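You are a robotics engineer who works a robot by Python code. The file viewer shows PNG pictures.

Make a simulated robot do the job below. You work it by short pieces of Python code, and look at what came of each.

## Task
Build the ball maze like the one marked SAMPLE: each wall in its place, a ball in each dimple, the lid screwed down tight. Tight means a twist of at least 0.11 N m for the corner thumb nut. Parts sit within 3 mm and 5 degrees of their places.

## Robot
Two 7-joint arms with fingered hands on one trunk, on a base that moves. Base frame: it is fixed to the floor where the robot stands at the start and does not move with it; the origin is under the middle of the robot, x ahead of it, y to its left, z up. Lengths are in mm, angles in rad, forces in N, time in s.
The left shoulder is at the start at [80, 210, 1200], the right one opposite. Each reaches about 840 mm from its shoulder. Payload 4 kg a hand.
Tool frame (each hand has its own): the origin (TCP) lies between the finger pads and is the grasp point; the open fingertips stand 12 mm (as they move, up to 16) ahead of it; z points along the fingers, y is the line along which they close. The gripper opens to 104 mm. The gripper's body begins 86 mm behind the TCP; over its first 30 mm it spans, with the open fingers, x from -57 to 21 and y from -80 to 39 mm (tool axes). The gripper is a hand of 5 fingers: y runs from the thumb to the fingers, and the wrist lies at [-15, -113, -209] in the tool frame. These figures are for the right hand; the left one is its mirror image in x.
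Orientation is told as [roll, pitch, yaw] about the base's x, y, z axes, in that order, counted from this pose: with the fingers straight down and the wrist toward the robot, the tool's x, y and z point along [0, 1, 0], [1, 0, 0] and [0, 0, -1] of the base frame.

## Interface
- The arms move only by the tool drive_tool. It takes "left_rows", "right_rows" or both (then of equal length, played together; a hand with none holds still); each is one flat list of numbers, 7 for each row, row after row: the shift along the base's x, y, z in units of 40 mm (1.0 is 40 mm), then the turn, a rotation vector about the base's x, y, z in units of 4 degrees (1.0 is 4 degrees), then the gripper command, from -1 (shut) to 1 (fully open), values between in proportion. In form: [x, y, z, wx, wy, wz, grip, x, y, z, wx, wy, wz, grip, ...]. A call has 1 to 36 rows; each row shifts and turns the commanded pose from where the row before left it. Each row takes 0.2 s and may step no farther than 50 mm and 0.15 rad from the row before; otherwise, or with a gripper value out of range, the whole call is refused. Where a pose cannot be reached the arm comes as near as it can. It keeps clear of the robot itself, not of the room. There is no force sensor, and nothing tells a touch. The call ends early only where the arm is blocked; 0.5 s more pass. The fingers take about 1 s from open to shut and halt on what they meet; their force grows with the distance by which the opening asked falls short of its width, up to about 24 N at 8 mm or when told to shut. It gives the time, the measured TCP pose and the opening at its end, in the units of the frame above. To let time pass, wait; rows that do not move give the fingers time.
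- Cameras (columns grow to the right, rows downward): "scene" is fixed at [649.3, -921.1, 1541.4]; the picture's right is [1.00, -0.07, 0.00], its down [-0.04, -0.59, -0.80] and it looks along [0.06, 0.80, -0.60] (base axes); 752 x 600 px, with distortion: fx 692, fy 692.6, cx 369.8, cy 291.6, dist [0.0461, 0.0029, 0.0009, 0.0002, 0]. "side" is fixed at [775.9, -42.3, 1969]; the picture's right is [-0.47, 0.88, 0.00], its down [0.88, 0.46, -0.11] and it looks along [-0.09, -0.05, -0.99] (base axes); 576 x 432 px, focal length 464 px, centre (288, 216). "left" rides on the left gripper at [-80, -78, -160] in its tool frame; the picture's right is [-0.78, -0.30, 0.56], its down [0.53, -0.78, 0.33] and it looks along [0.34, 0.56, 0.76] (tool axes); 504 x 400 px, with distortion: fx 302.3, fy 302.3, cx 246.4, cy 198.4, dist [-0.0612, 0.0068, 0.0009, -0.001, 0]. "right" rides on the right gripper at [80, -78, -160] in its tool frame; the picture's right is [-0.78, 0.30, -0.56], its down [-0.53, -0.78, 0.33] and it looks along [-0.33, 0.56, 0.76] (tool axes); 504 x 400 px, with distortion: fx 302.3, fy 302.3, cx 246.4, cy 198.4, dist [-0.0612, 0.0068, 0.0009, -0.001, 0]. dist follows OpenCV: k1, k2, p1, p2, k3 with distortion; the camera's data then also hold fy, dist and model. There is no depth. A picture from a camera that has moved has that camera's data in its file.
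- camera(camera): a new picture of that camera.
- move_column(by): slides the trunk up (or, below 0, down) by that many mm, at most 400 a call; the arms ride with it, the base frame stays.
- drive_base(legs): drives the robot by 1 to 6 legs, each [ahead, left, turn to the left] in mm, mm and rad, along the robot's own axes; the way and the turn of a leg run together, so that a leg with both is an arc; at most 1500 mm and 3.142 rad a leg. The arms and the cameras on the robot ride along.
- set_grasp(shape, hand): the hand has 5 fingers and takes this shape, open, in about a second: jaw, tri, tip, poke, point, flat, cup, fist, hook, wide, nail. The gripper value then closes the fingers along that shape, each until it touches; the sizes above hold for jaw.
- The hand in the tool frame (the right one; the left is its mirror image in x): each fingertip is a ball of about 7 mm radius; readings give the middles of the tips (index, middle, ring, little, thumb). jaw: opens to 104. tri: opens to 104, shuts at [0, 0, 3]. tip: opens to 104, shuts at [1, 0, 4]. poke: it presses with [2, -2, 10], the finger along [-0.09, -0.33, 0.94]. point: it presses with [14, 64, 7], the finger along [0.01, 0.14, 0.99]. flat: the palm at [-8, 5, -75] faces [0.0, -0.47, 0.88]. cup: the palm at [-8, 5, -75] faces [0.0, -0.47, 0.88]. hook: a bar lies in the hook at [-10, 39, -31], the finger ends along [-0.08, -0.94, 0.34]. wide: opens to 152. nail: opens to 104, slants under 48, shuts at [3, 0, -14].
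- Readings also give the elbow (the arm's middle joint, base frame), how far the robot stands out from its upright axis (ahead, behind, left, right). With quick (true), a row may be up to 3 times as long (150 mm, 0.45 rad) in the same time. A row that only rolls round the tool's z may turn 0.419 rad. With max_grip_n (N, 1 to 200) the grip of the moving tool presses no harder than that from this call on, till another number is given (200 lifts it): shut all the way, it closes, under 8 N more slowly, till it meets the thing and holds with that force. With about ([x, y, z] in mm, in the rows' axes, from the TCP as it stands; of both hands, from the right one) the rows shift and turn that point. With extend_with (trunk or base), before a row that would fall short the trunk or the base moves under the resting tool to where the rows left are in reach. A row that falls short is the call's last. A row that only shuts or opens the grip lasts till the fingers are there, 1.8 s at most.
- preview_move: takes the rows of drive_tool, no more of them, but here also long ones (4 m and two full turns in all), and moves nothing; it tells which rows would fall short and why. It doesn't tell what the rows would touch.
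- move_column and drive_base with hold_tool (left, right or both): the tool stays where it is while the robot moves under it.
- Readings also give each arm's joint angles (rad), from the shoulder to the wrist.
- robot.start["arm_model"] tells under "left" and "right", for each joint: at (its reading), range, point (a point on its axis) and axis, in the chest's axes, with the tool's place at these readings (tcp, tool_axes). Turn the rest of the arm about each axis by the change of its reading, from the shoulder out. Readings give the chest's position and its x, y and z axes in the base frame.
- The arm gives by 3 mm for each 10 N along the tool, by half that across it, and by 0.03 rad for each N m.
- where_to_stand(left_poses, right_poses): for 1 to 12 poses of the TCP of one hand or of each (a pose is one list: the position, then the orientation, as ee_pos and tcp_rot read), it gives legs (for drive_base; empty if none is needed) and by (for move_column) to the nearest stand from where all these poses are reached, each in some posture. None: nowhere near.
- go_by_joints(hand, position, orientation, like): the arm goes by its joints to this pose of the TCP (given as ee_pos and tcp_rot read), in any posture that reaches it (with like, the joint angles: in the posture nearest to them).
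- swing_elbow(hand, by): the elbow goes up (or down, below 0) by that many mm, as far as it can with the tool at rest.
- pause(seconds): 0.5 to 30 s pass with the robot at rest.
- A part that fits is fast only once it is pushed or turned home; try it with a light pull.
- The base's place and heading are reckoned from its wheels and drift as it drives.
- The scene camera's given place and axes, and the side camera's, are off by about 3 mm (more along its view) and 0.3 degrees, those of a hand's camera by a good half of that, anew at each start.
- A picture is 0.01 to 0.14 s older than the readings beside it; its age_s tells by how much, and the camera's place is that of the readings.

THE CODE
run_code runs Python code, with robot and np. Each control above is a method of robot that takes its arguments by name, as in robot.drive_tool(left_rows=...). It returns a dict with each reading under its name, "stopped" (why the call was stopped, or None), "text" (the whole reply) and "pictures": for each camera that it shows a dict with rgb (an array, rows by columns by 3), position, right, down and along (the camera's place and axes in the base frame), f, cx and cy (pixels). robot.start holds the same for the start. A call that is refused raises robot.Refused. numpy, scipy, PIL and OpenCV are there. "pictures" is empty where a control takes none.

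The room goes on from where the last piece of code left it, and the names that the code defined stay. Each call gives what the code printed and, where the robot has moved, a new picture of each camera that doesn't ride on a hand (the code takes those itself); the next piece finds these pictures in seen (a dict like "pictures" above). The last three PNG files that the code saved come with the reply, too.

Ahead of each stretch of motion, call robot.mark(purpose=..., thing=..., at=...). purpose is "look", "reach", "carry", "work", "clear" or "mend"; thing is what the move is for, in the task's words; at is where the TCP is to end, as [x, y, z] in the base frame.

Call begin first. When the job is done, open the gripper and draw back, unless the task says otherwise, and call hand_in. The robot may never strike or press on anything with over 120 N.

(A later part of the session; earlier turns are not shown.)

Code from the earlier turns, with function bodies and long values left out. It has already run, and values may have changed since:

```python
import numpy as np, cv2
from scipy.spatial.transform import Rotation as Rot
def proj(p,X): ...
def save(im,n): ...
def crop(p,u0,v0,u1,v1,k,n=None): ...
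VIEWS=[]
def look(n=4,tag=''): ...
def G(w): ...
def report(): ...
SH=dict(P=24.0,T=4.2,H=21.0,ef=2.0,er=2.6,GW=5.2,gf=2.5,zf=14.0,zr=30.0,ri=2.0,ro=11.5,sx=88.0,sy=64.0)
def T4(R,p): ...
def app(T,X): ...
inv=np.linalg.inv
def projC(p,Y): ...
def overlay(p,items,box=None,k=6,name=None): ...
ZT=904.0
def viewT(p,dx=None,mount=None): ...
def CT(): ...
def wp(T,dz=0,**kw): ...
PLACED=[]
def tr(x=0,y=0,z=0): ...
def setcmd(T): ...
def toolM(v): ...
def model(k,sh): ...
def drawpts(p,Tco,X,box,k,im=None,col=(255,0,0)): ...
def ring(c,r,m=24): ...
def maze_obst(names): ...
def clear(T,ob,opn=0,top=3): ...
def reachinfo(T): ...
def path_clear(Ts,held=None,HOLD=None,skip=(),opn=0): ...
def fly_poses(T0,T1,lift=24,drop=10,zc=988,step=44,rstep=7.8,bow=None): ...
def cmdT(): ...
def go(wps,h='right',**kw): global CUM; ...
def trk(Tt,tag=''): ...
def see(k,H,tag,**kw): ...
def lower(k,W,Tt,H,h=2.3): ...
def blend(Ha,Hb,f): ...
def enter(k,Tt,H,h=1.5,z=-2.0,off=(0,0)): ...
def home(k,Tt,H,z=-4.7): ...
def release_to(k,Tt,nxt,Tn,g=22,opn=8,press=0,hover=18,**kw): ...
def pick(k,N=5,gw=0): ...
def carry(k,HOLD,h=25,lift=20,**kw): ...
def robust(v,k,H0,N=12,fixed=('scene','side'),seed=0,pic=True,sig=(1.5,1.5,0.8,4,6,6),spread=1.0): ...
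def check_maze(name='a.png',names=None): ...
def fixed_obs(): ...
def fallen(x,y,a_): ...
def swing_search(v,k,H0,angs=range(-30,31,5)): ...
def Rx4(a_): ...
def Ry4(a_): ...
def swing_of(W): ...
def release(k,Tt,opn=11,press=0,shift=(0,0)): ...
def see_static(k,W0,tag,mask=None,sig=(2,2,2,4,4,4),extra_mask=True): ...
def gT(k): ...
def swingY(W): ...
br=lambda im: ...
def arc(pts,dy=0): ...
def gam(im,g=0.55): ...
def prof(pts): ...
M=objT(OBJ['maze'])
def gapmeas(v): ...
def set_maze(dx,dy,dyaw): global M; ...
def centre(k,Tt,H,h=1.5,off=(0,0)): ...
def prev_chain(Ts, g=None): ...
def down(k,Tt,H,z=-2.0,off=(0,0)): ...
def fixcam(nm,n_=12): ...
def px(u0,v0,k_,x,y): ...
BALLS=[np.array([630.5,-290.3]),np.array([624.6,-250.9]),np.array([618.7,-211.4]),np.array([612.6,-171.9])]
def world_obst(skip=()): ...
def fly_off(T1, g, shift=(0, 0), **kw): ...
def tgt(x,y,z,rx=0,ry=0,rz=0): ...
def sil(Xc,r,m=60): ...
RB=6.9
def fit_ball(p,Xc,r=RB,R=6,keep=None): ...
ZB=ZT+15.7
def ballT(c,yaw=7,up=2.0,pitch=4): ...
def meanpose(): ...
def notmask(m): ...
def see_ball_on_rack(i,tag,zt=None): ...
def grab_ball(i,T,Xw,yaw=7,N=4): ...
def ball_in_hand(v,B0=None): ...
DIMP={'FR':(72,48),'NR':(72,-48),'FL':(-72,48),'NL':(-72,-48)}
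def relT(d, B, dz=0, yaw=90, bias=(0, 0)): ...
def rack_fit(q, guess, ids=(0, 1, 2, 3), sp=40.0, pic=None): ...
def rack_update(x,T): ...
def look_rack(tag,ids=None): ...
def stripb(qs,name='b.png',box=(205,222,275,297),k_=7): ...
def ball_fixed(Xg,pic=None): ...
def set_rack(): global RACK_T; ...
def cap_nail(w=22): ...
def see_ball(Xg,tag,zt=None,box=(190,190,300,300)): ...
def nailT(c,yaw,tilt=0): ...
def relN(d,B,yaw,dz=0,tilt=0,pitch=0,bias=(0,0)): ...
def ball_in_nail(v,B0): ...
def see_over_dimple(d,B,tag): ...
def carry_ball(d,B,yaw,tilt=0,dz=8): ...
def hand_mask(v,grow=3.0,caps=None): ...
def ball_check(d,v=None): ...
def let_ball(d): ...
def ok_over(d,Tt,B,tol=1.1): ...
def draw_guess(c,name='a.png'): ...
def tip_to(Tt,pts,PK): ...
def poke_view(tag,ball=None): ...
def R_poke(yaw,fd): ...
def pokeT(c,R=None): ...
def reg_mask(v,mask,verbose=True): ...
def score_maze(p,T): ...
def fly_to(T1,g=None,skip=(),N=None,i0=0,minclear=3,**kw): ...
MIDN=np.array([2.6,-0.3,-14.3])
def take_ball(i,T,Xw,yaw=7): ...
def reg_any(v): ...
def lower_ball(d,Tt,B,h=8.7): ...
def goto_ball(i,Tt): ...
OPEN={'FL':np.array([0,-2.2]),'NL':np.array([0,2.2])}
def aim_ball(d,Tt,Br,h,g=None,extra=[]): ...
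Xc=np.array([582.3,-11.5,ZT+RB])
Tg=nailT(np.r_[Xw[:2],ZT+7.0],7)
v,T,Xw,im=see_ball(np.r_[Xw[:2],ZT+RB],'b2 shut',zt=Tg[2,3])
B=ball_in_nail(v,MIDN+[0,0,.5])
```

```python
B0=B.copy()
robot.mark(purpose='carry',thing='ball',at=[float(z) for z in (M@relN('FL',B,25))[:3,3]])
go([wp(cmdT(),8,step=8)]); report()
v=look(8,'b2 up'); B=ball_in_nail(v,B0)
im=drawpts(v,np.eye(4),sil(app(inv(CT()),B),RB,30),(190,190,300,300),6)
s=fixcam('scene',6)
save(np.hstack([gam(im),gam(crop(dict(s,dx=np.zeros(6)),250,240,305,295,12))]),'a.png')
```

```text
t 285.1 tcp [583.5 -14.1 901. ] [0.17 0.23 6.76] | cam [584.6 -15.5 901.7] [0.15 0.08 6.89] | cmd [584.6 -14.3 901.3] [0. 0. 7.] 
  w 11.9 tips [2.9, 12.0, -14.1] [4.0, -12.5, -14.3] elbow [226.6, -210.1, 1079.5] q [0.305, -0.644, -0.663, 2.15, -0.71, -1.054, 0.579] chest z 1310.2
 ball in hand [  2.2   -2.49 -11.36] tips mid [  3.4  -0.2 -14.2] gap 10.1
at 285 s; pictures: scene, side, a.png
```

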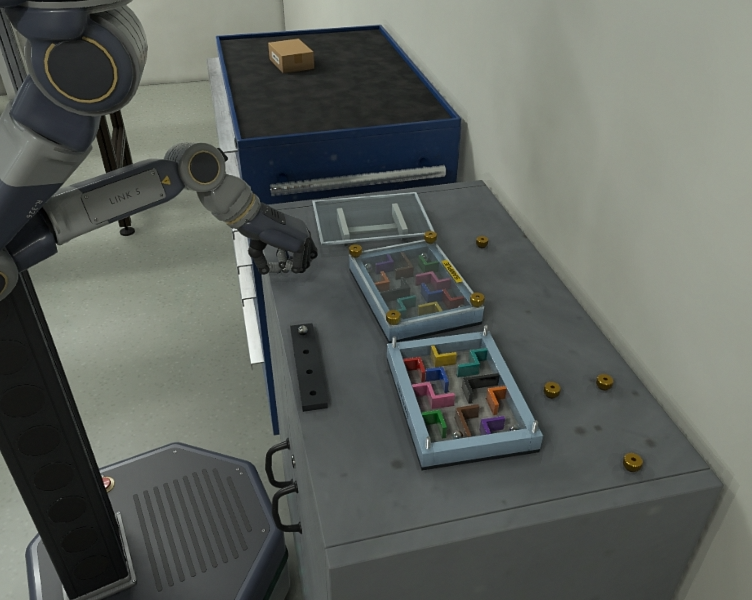

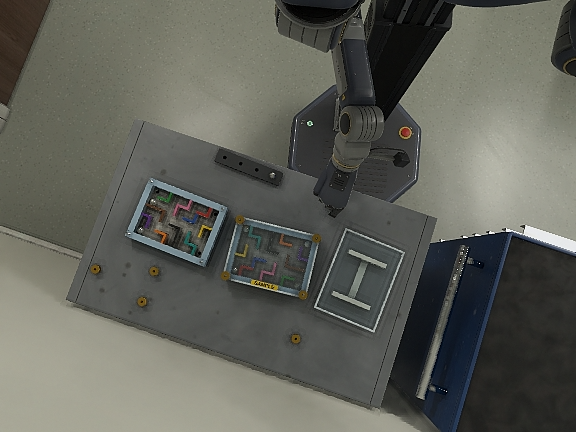

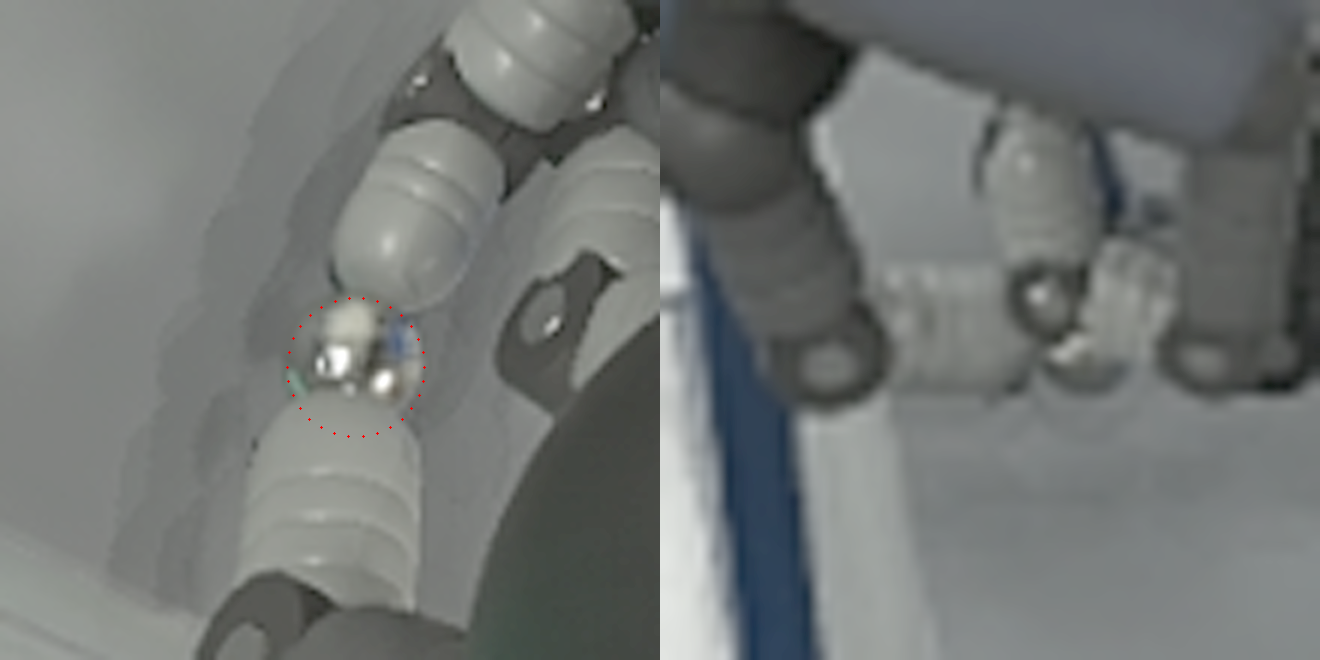

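```python
v=look(8,'b2 up2'); B2=ball_in_nail(v,B0)
Br=np.array([2.7,-0.9,-11.0])
for yaw in (0,15,25,35):
    Tt=relN('FL',Br,yaw,0,0,bias=OPEN['FL']); print(yaw,clear(Tt,maze_obst(PLACED),0,3),reachinfo(M@Tt), path_clear([M@Tt],skip=('rack',)))
```

```text
 ball in hand [  2.21  -2.49 -11.35] tips mid [  3.4  -0.2 -14.2] gap 10.1
0 [(1.6, 'thumbtip', 'rim'), (2.7, 'idxtip', 'teal'), (4.6, 'idxtip', 'teal')] 440 [(1.6, 0, 'thumbtip', 'rim'), (2.7, 0, 'idxtip', 'teal'), (7.8, 0, 'thumbtip', 'stud'), (16.2, 0, 'idx2', 'black')]
15 [(1.6, 'thumbtip', 'rim'), (2.3, 'idxtip', 'teal'), (3.1, 'idxtip', 'rim')] 414 [(1.6, 0, 'thumbtip', 'rim'), (2.3, 0, 'idxtip', 'teal'), (12.3, 0, 'thumbtip', 'stud'), (17.6, 0, 'th2', 'sample')]
25 [(1.6, 'idxtip', 'rim'), (1.6, 'thumbtip', 'rim'), (1.9, 'idxtip', 'teal')] 399 [(1.6, 0, 'idxtip', 'rim'), (1.9, 0, 'idxtip', 'teal'), (15.2, 0, 'thumbtip', 'stud'), (19.1, 0, 'th2', 'sample')]
35 [(1.1, 'idxtip', 'rim'), (1.5, 'idxtip', 'teal'), (1.6, 'thumbtip', 'rim')] 385 [(1.1, 0, 'idxtip', 'rim'), (1.5, 0, 'idxtip', 'teal'), (17.8, 0, 'thumbtip', 'stud'), (20.5, 0, 'm1', 'black')]
at 285 s; pictures: none, as the robot has not moved
```

```python
T1=M@relN('FL',Br,22,8,0,bias=OPEN['FL'])
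Ts=fly_poses(cmdT(),T1,lift=20,drop=8,zc=956,step=30,rstep=6.5,bow=np.array([-15,-25]))
cl=path_clear(Ts[2:]); print(len(Ts),cl)
assert cl[0][0]>3
go([wp(T_,step=50,rstep=8.55) for T_ in Ts]); report()
Tt,B=see_over_dimple('FL',B,'hover')
```

```text
17 [(9.6, 14, 'idxtip', 'rim'), (9.7, 14, 'idxtip', 'teal'), (11.9, 8, 'idxtip', 'snut'), (14.3, 14, 'thumbtip', 'stud')]
t 288.9 tcp [ 837.4 -238.9  932.9] [  0.06  -0.06 -61.59] | cam [ 837.4 -241.   931.8] [ -0.02  -0.24 -61.55] | cmd [ 839.3 -236.9  932.7] [  0.     0.   -61.62] 
  w 11.2 tips [2.9, 12.0, -14.1] [3.8, -14.3, -16.1] elbow [503.2, -222.0, 1027.8] q [0.693, 0.375, -0.539, 1.587, -0.431, -1.702, 1.187] chest z 1310.4
 reg [np.float64(4.72), np.float64(4.72), np.float64(4.72), np.float64(4.72), np.float64(4.72), np.float64(4.32)] [ 0.34  0.18 -0.79  0.    0.    0.12]
 ball in hand [  3.1   -2.13 -10.56] tips mid [  3.4  -1.2 -15.1] gap 12.0
 ball - dimple [ 2.28 -4.72 25.13] tips mid over rim 16.7 [(9.4, 'thumbtip', 'rim'), (10.2, 'idxtip', 'rim')]
at 289 s; pictures: scene, side, b.png
```

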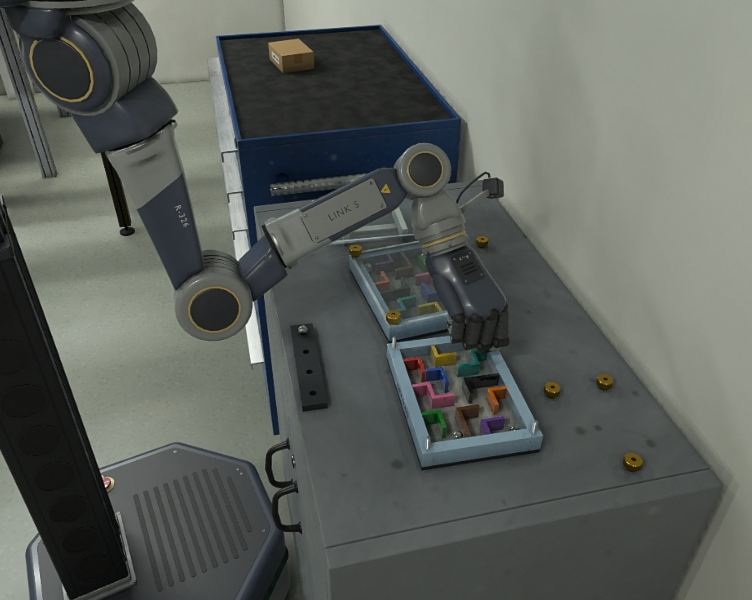

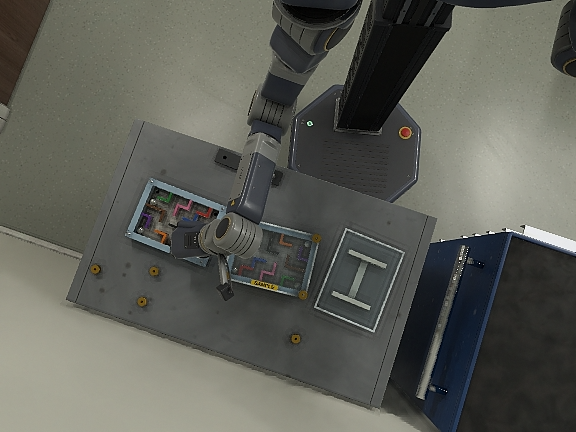

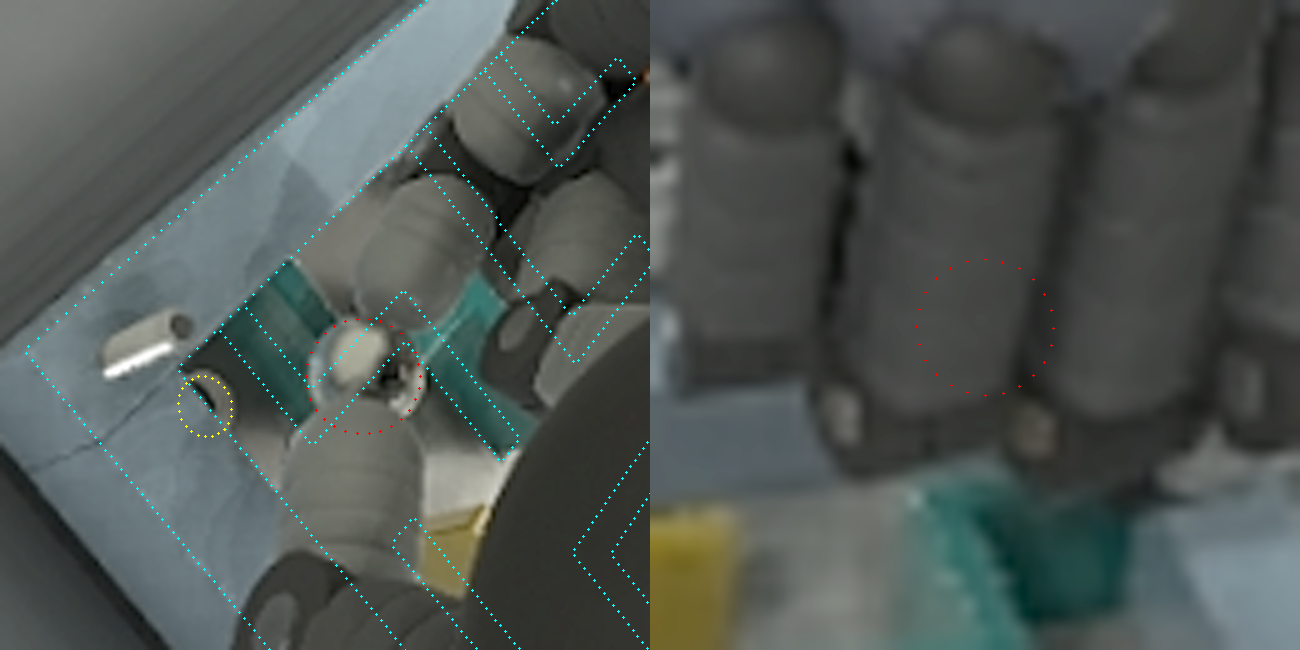

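```python
Br=np.array([3.1,-0.9,-11.0])
aim_ball('FL',Tt,Br,9.0)
Tt,B=see_over_dimple('FL',B,'low'); print('release point - dimple',(app(Tt,Br)[:2]-DIMP['FL']).round(2))
```

```text
t 289.5 tcp [ 840.3 -233.9  925.7] [ -0.06  -0.11 -61.54] | cam [ 841.  -234.9  924.6] [ -0.01  -0.28 -61.4 ] | cmd [ 839.  -237.1  924.8] [ -0.02  -0.24 -61.66] 
  w 11.2 tips [2.9, 12.0, -14.1] [3.8, -14.3, -16.1] elbow [501.2, -222.0, 1023.8] q [0.677, 0.374, -0.543, 1.562, -0.435, -1.686, 1.211] chest z 1310.4
 reg [np.float64(4.27), np.float64(4.27), np.float64(4.27), np.float64(4.27), np.float64(3.76), np.float64(2.41)] [-0.49  1.41 -1.12  0.   -0.   -0.04]
 ball in hand [ 4.11 -2.81 -8.84] tips mid [  3.4  -1.2 -15.1] gap 12.0
 ball - dimple [-3.72 -1.18 16.59] tips mid over rim 9.9 [(2.5, 'thumbtip', 'rim'), (2.7, 'idxtip', 'teal')]
release point - dimple [-1.58 -1.4 ]
at 290 s; pictures: scene, side, b.png
```

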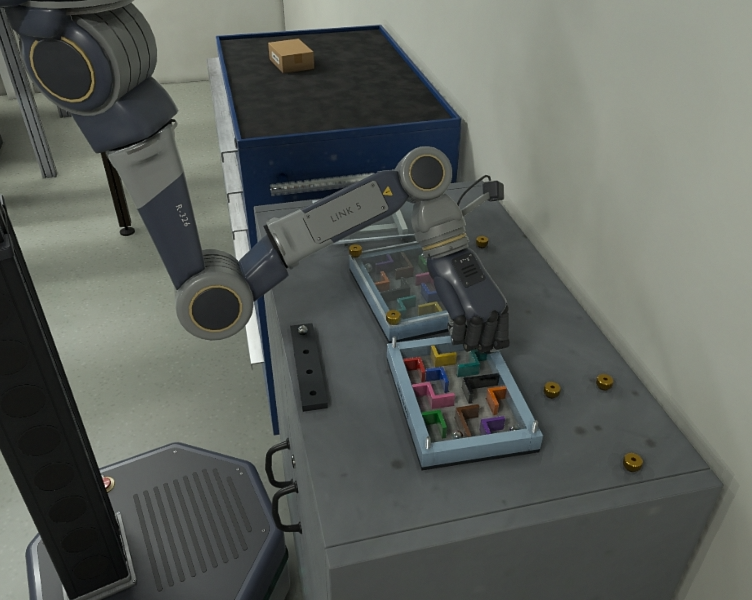

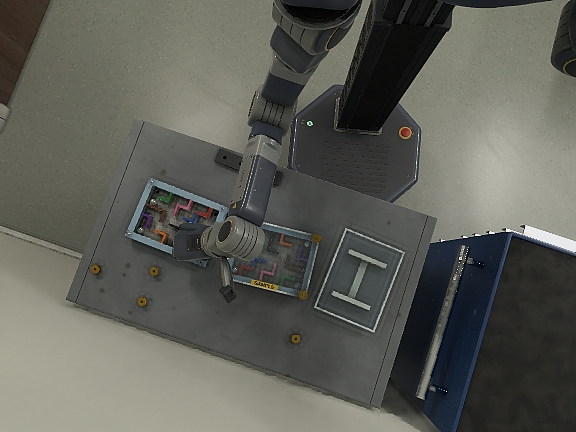

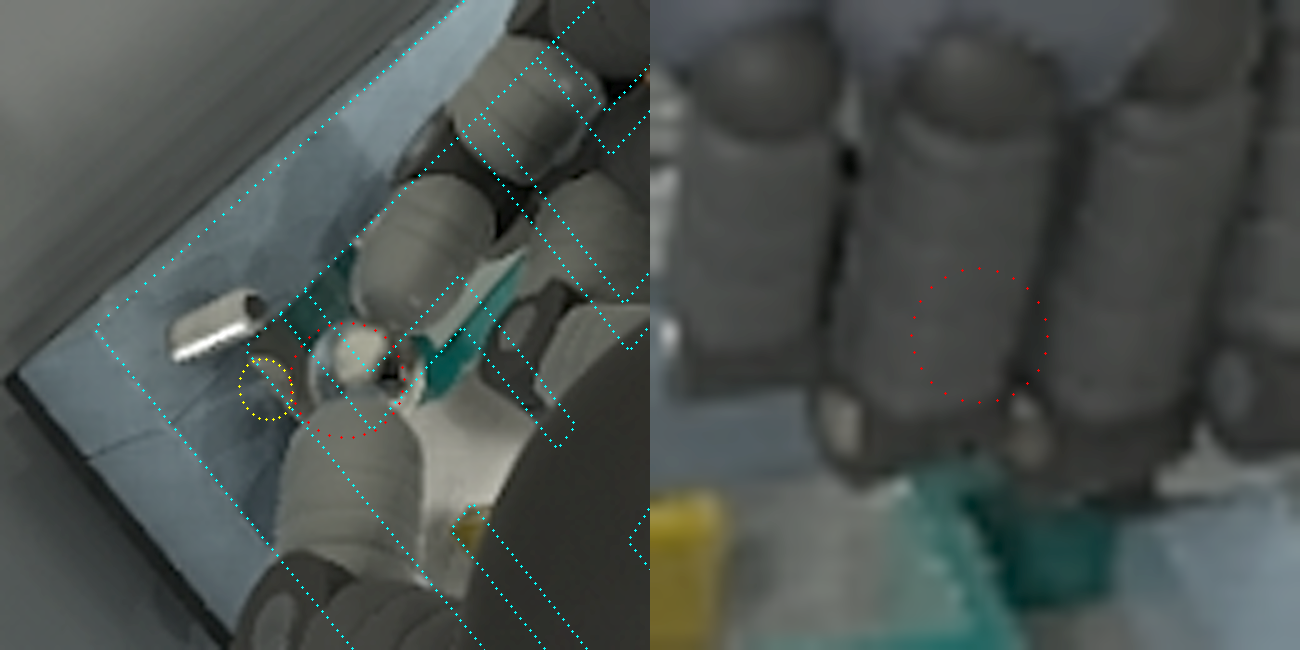

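```python
aim_ball('FL',Tt,Br,8.7)
v=look(6,'FL low2'); Tt=reg_any(v); e=app(Tt,Br)[:2]-DIMP['FL']; print('release point - dimple',e.round(2),'tips over rim',app(Tt,MIDN)[2]-SH['zr'], v['tips'][[0,4]])
if abs(e[0])<1.2 and -3.3<e[1]<-1.0:
    robot.mark(purpose='clear',thing='ball',at=[float(z) for z in cmdT()[:3,3]])
    go([dict(g=G(14.1)),dict(g=G(14.1)),dict(g=G(17.3)),dict(g=G(21))]); report()
    Tt=ball_check('FL')
```

```text
t 290.0 tcp [ 838.2 -235.4  923.7] [ -0.06  -0.11 -61.54] | cam [ 839.3 -237.8  923.1] [ -0.09  -0.21 -61.41] | cmd [ 839.  -237.1  924.5] [ -0.01  -0.27 -61.36] 
  w 11.2 tips [2.9, 12.0, -14.1] [3.8, -14.3, -16.1] elbow [501.3, -221.4, 1022.9] q [0.684, 0.367, -0.541, 1.566, -0.436, -1.679, 1.206] chest z 1310.4
 reg [np.float64(4.47), np.float64(4.47), np.float64(4.36), np.float64(4.35), np.float64(4.35), np.float64(4.14)] [ 0.06  2.64  1.22 -0.1   0.08  0.08]
release point - dimple [ 0.66 -4.54] tips over rim 6.067304047348735 [[  2.9  12.  -14.1]
 [  3.8 -14.3 -16.1]]
at 290 s; pictures: scene, side
```

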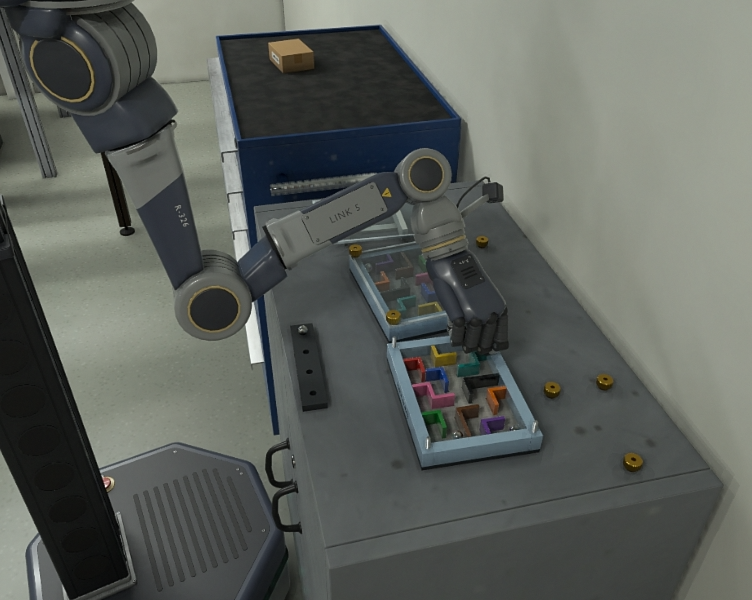

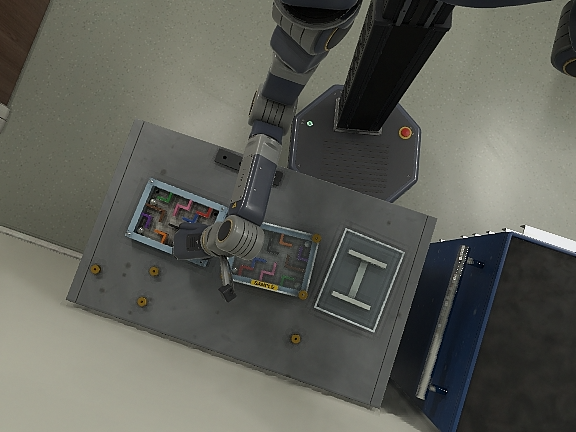

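```python
box=(130,100,350,340)
im=overlay(v,[(v['Tm'],model('maze',SH))],box,5); save(gam(im,.7),'a.png')
```

```text
at 290 s; pictures: a.png
```

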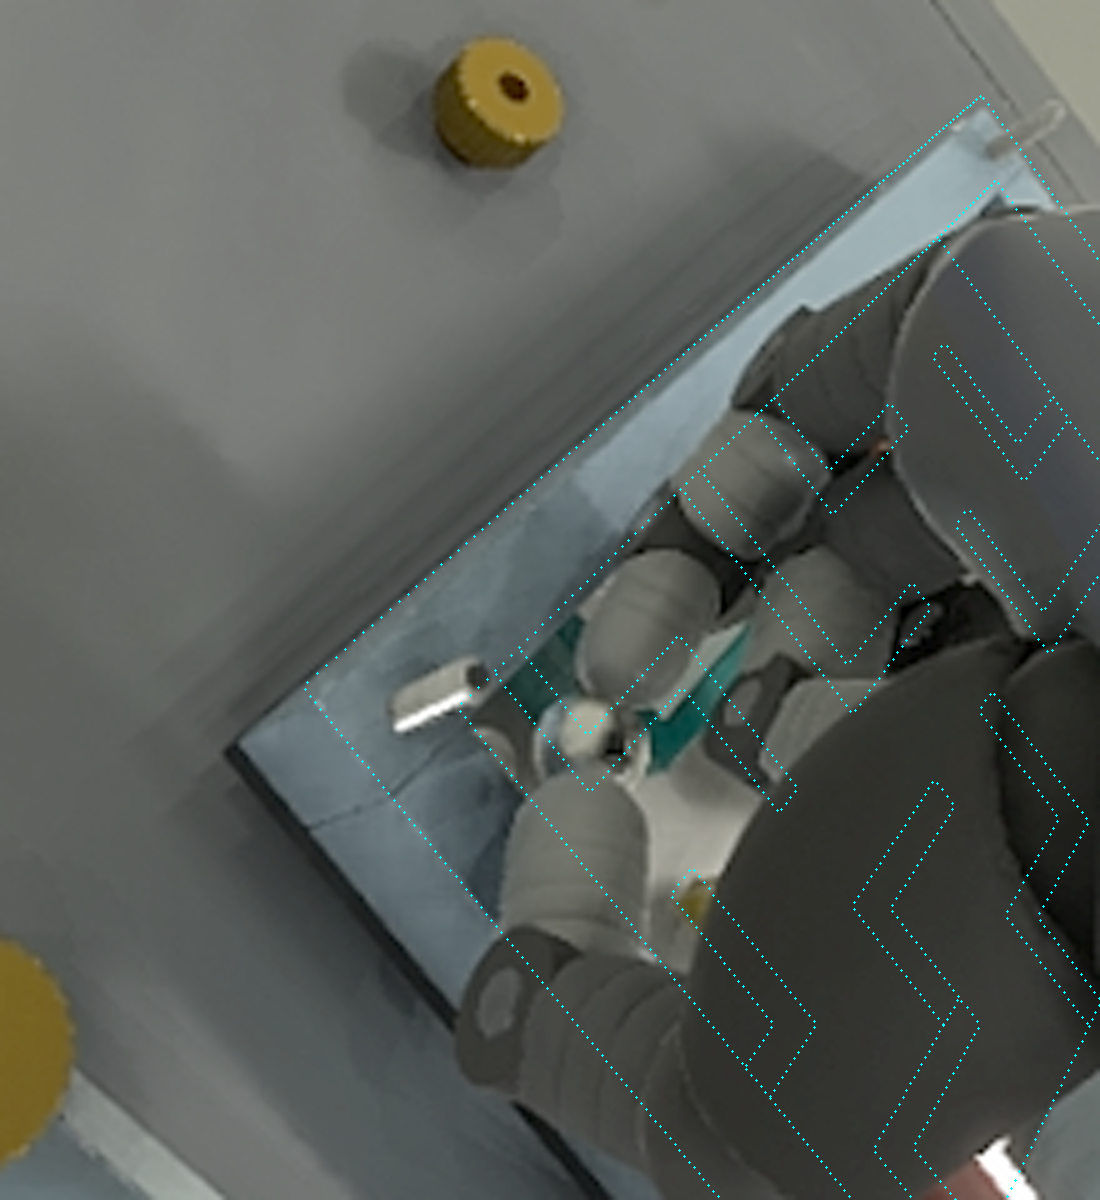

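```python
print(SH)
print([w.get('tag') for w in VIEWS[-4:]])
def studpts(): return np.vstack([ring([sx*87.6,sy*63.6,z],2.5) for sx in(-1,1) for sy in(-1,1) for z in (SH['zr'],SH['zr']+17)])
ims=[]
for w in VIEWS[-3:]:
    box=(165,205,255,275); im=overlay(w,[(w['Tm'],model('maze',SH))],box,7); im=drawpts(w,w['Tm'],studpts(),box,7,im,col=(255,0,0))
    box=(305,105,395,175); im2=overlay(w,[(w['Tm'],model('maze',SH))],box,7); im2=drawpts(w,w['Tm'],studpts(),box,7,im2,col=(255,0,0))
    ims.append(np.vstack([im,im2]))
save(gam(np.hstack(ims),.7),'a.png')
```

```text
{'P': 24.0, 'T': np.float64(4.783009588536879), 'H': np.float64(21.713716800844196), 'ef': np.float64(2.170633766203026), 'er': np.float64(3.229761606852191), 'GW': np.float64(5.649976012670784), 'gf': np.float64(2.8440010932121242), 'zf': np.float64(11.71838167120254), 'zr': np.float64(29.464552716362014), 'ri': np.float64(2.40570584233036), 'ro': np.float64(11.501821119743278), 'sx': 87.6, 'sy': 63.6}
['b2 up2', 'FL hover', 'FL low', 'FL low2']
at 290 s; pictures: a.png
```

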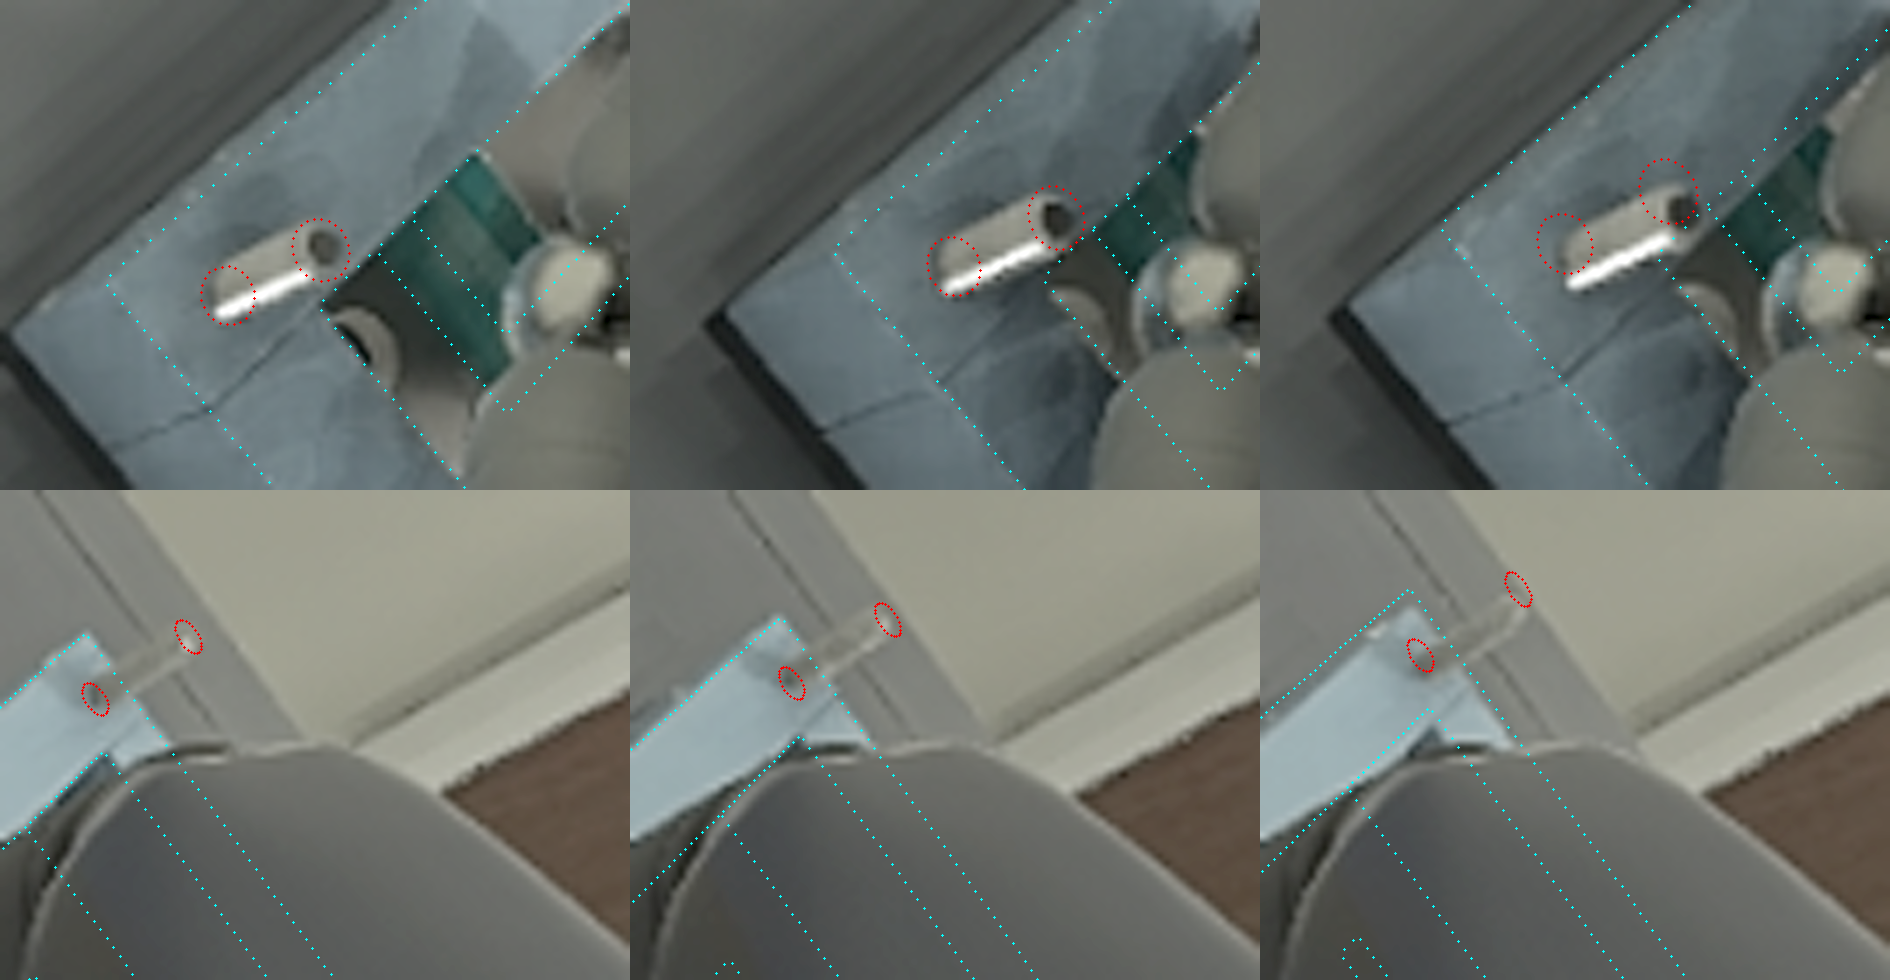

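```python
def track_reg(v0,v1,Xs,dprior,zs=0.5,hw=9):
    # translation of the tool in the maze frame between two hand pictures
    g0=cv2.cvtColor(v0['rgb'],cv2.COLOR_RGB2GRAY); g1=cv2.cvtColor(v1['rgb'],cv2.COLOR_RGB2GRAY)
    u0=projC(v0,app(v0['Tm'],Xs)).astype(np.float32); ug=projC(v0,app(v0['Tm']@tr(*-np.array(dprior)),Xs)).astype(np.float32)
    u1,st,er=cv2.calcOpticalFlowPyrLK(g0,g1,u0.reshape(-1,1,2),ug.reshape(-1,1,2).copy(),winSize=(2*hw+1,)*2,maxLevel=0,flags=cv2.OPTFLOW_USE_INITIAL_FLOW); u1=u1.reshape(-1,2)
    from scipy.optimize import least_squares
    f=lambda x:np.r_[((projC(v0,app(v0['Tm']@tr(*-x[:3])@T4(Rot.from_rotvec(np.radians(x[3:])).as_matrix(),[0,0,0]),Xs))-u1)/.25).ravel(),(x[:3]-dprior)/[2,2,zs],x[3:]/.03]
    r=least_squares(f,np.r_[dprior,0,0,0],loss='soft_l1'); print('flow',(u1-u0).round(2).tolist(),'res',(r.fun[:2*len(Xs)]*.25).round(2),'d',r.x.round(2))
    v1['Tm']=v0['Tm']@tr(*-r.x[:3])@T4(Rot.from_rotvec(np.radians(r.x[3:])).as_matrix(),[0,0,0]); return toolM(v1)
Xs=np.array([[-87.6,63.6,38],[-95.5,71.5,0],[95.5,71.5,29.5],[-95.5,57.6,3]])
Tt=track_reg(VIEWS[-2],VIEWS[-1],Xs,np.array([1.5,-.8,-1.2]))
e=app(Tt,Br)[:2]-DIMP['FL']; print('release point - dimple',e.round(2),'tips over rim',app(Tt,MIDN)[2]-SH['zr'])
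w=VIEWS[-1]; box=(165,205,285,295); im=overlay(w,[(w['Tm'],model('maze',SH))],box,7); im=drawpts(w,w['Tm'],studpts(),box,7,im,col=(255,0,0)); im=drawpts(w,np.eye(4),sil(app(inv(CT()),Br),RB,30),box,7,im); save(gam(im,.7),'a.png')
```

```text
flow [[-0.47999998927116394, -0.9700000286102295], [-0.9800000190734863, -0.8199999928474426], [0.4000000059604645, -1.3600000143051147], [-0.9100000262260437, -0.7200000286102295]] res [-0.12 -0.07  0.04  0.01 -0.08  0.05  0.11  0.06] d [ 0.84 -0.93 -1.58  0.   -0.   -0.  ]
release point - dimple [-0.74 -2.33] tips over rim 8.337226696182363
at 290 s; pictures: a.png
```

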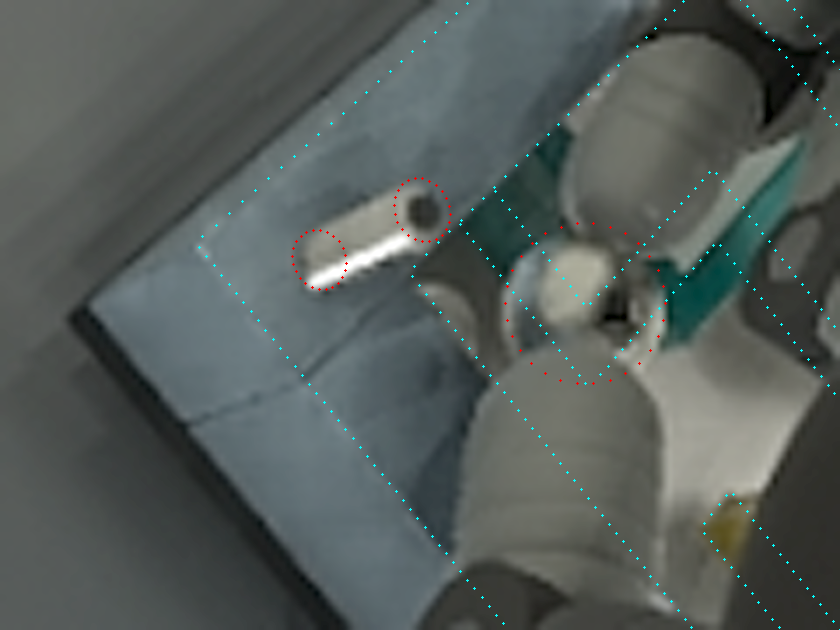

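```python
robot.mark(purpose='clear',thing='ball',at=[float(z) for z in cmdT()[:3,3]])
go([dict(g=G(14.1)),dict(g=G(14.1)),dict(g=G(17.3)),dict(g=G(21))]); report()
TtFL=Tt.copy(); Tt=ball_check('FL')
```

```text
t 291.2 tcp [ 838.5 -235.4  924. ] [ -0.06  -0.11 -61.54] | cam [ 839.5 -237.8  923.5] [ -0.08  -0.24 -61.4 ] | cmd [ 839.  -237.1  924.5] [ -0.01  -0.27 -61.36] 
  w 19.4 tips [1.2, 17.4, -13.3] [3.5, -17.7, -15.4] elbow [501.3, -221.4, 1022.9] q [0.684, 0.367, -0.543, 1.566, -0.436, -1.681, 1.206] chest z 1310.4
 reg [np.float64(4.33), np.float64(4.33), np.float64(4.32), np.float64(4.32), np.float64(4.31), np.float64(3.97)] [-0.35  3.29  1.68 -0.11  0.11  0.11]
at 291 s; pictures: scene, side, a.png
```

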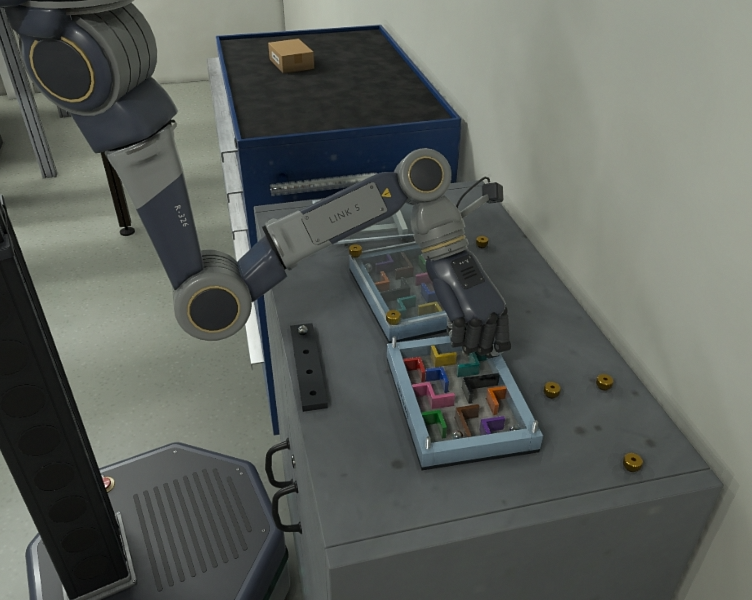

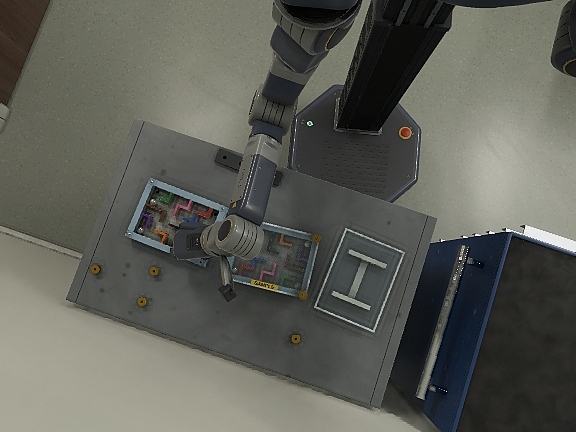

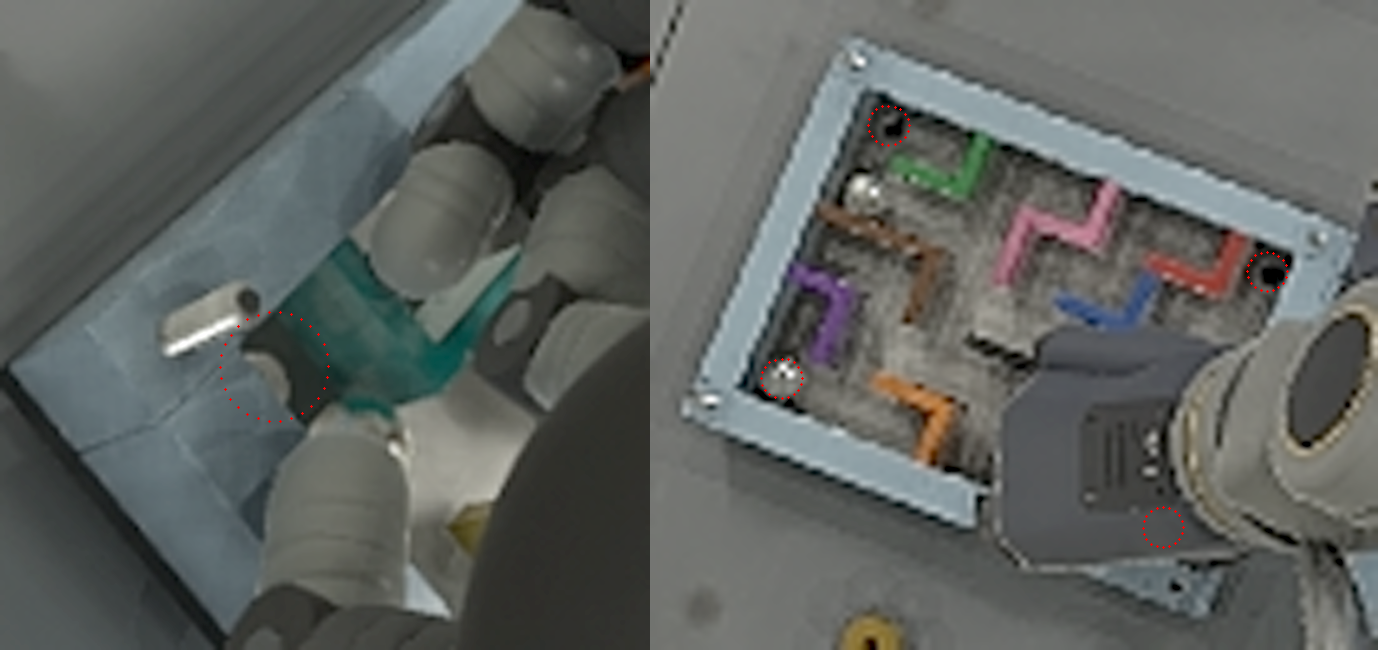

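```python
v=look(6,'FL after'); Tt=track_reg(VIEWS[-3],v,Xs,np.array([0,0,0.]))
print(app(Tt,MIDN), clear(Tt,maze_obst(PLACED),0,3))
s=fixcam('scene',8); s0=dict(s,dx=np.zeros(6)); d=fixcam('side',8); d0=dict(d,dx=np.zeros(6))
Xb=np.r_[BALLS[3],ZB]; print(Xb)
uu=proj(s,Xb).round().astype(int); b2=(uu[0]-20,uu[1]-20,uu[0]+20,uu[1]+20); im1=drawpts(s0,np.eye(4),sil(app(inv(viewT(s0)),Xb),RB,24),b2,15)
uu=proj(d,Xb).round().astype(int); b2=(uu[0]-20,uu[1]-20,uu[0]+20,uu[1]+20); im2=drawpts(d0,np.eye(4),sil(app(inv(viewT(d0)),Xb),RB,24),b2,15)
save(gam(np.hstack([crop(v,190,190,290,290,6),im1,im2]),.7),'a.png')
```

```text
flow [[-1.0199999809265137, -0.17000000178813934], [-0.7599999904632568, -0.019999999552965164], [-0.30000001192092896, -0.27000001072883606], [-0.8899999856948853, -0.11999999731779099]] res [ 0.11  0.02 -0.12 -0.09 -0.08  0.03  0.04  0.04] d [ 0.44 -0.43 -0.07 -0.   -0.   -0.  ]
[-71.56249083  45.00748815  37.73580638] [(0.9, 'thumbtip', 'rim'), (1.4, 'idxtip', 'teal'), (1.9, 'idxtip', 'rim')]
[ 610.74557008 -169.08009314  916.33574451]
at 291 s; pictures: a.png
```

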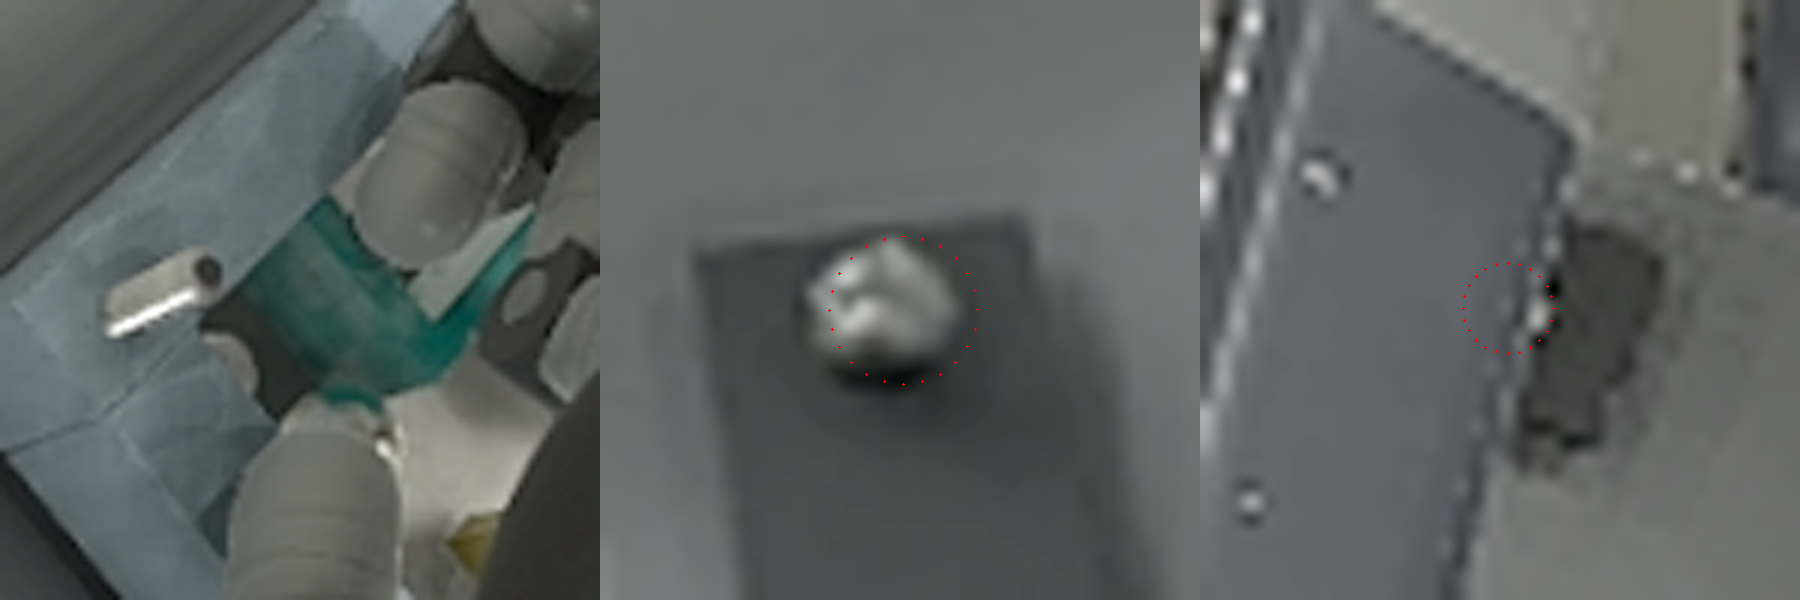

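```python
BALLS[3]=np.array([609.2,-169.3])
T,Xw=goto_ball(3,Tt)
v=VIEWS[-1]; im=drawpts(v,np.eye(4),sil(app(inv(T@CT()),Xw),RB,30),(170,170,320,320),6)
d=fixcam('side',8); d0=dict(d,dx=np.zeros(6))
save(np.hstack([gam(im),gam(crop(d0,120,172,232,284,900/112)[:900,:900],.7)]),'a.png')
```

```text
rows 13 [(7.3, 10, 'thumbtip', 'ball3'), (12.3, 3, 'thumbtip', 'snut'), (14.9, 10, 'idxtip', 'rack'), (23.6, 4, 'idxtip', 'stud')]
t 295.1 tcp [ 611.6 -168.9  919.4] [-0.17  0.34  6.65] | cam [ 610.9 -171.7  920.7] [-0.21  0.38  6.61] | cmd [ 609.8 -171.8  919. ] [0. 0. 7.] 
  w 19.4 tips [1.2, 17.4, -13.3] [3.5, -17.7, -15.4] elbow [201.8, -191.6, 1101.4] q [0.346, -0.73, 0.089, 2.33, 0.164, -0.969, -0.176] chest z 1311.4
 ball ball3 hover [ 607.7 -170.3  916.3] in tool [ 0.5 -3.5  3.2]
at 295 s; pictures: scene, side, a.png
```

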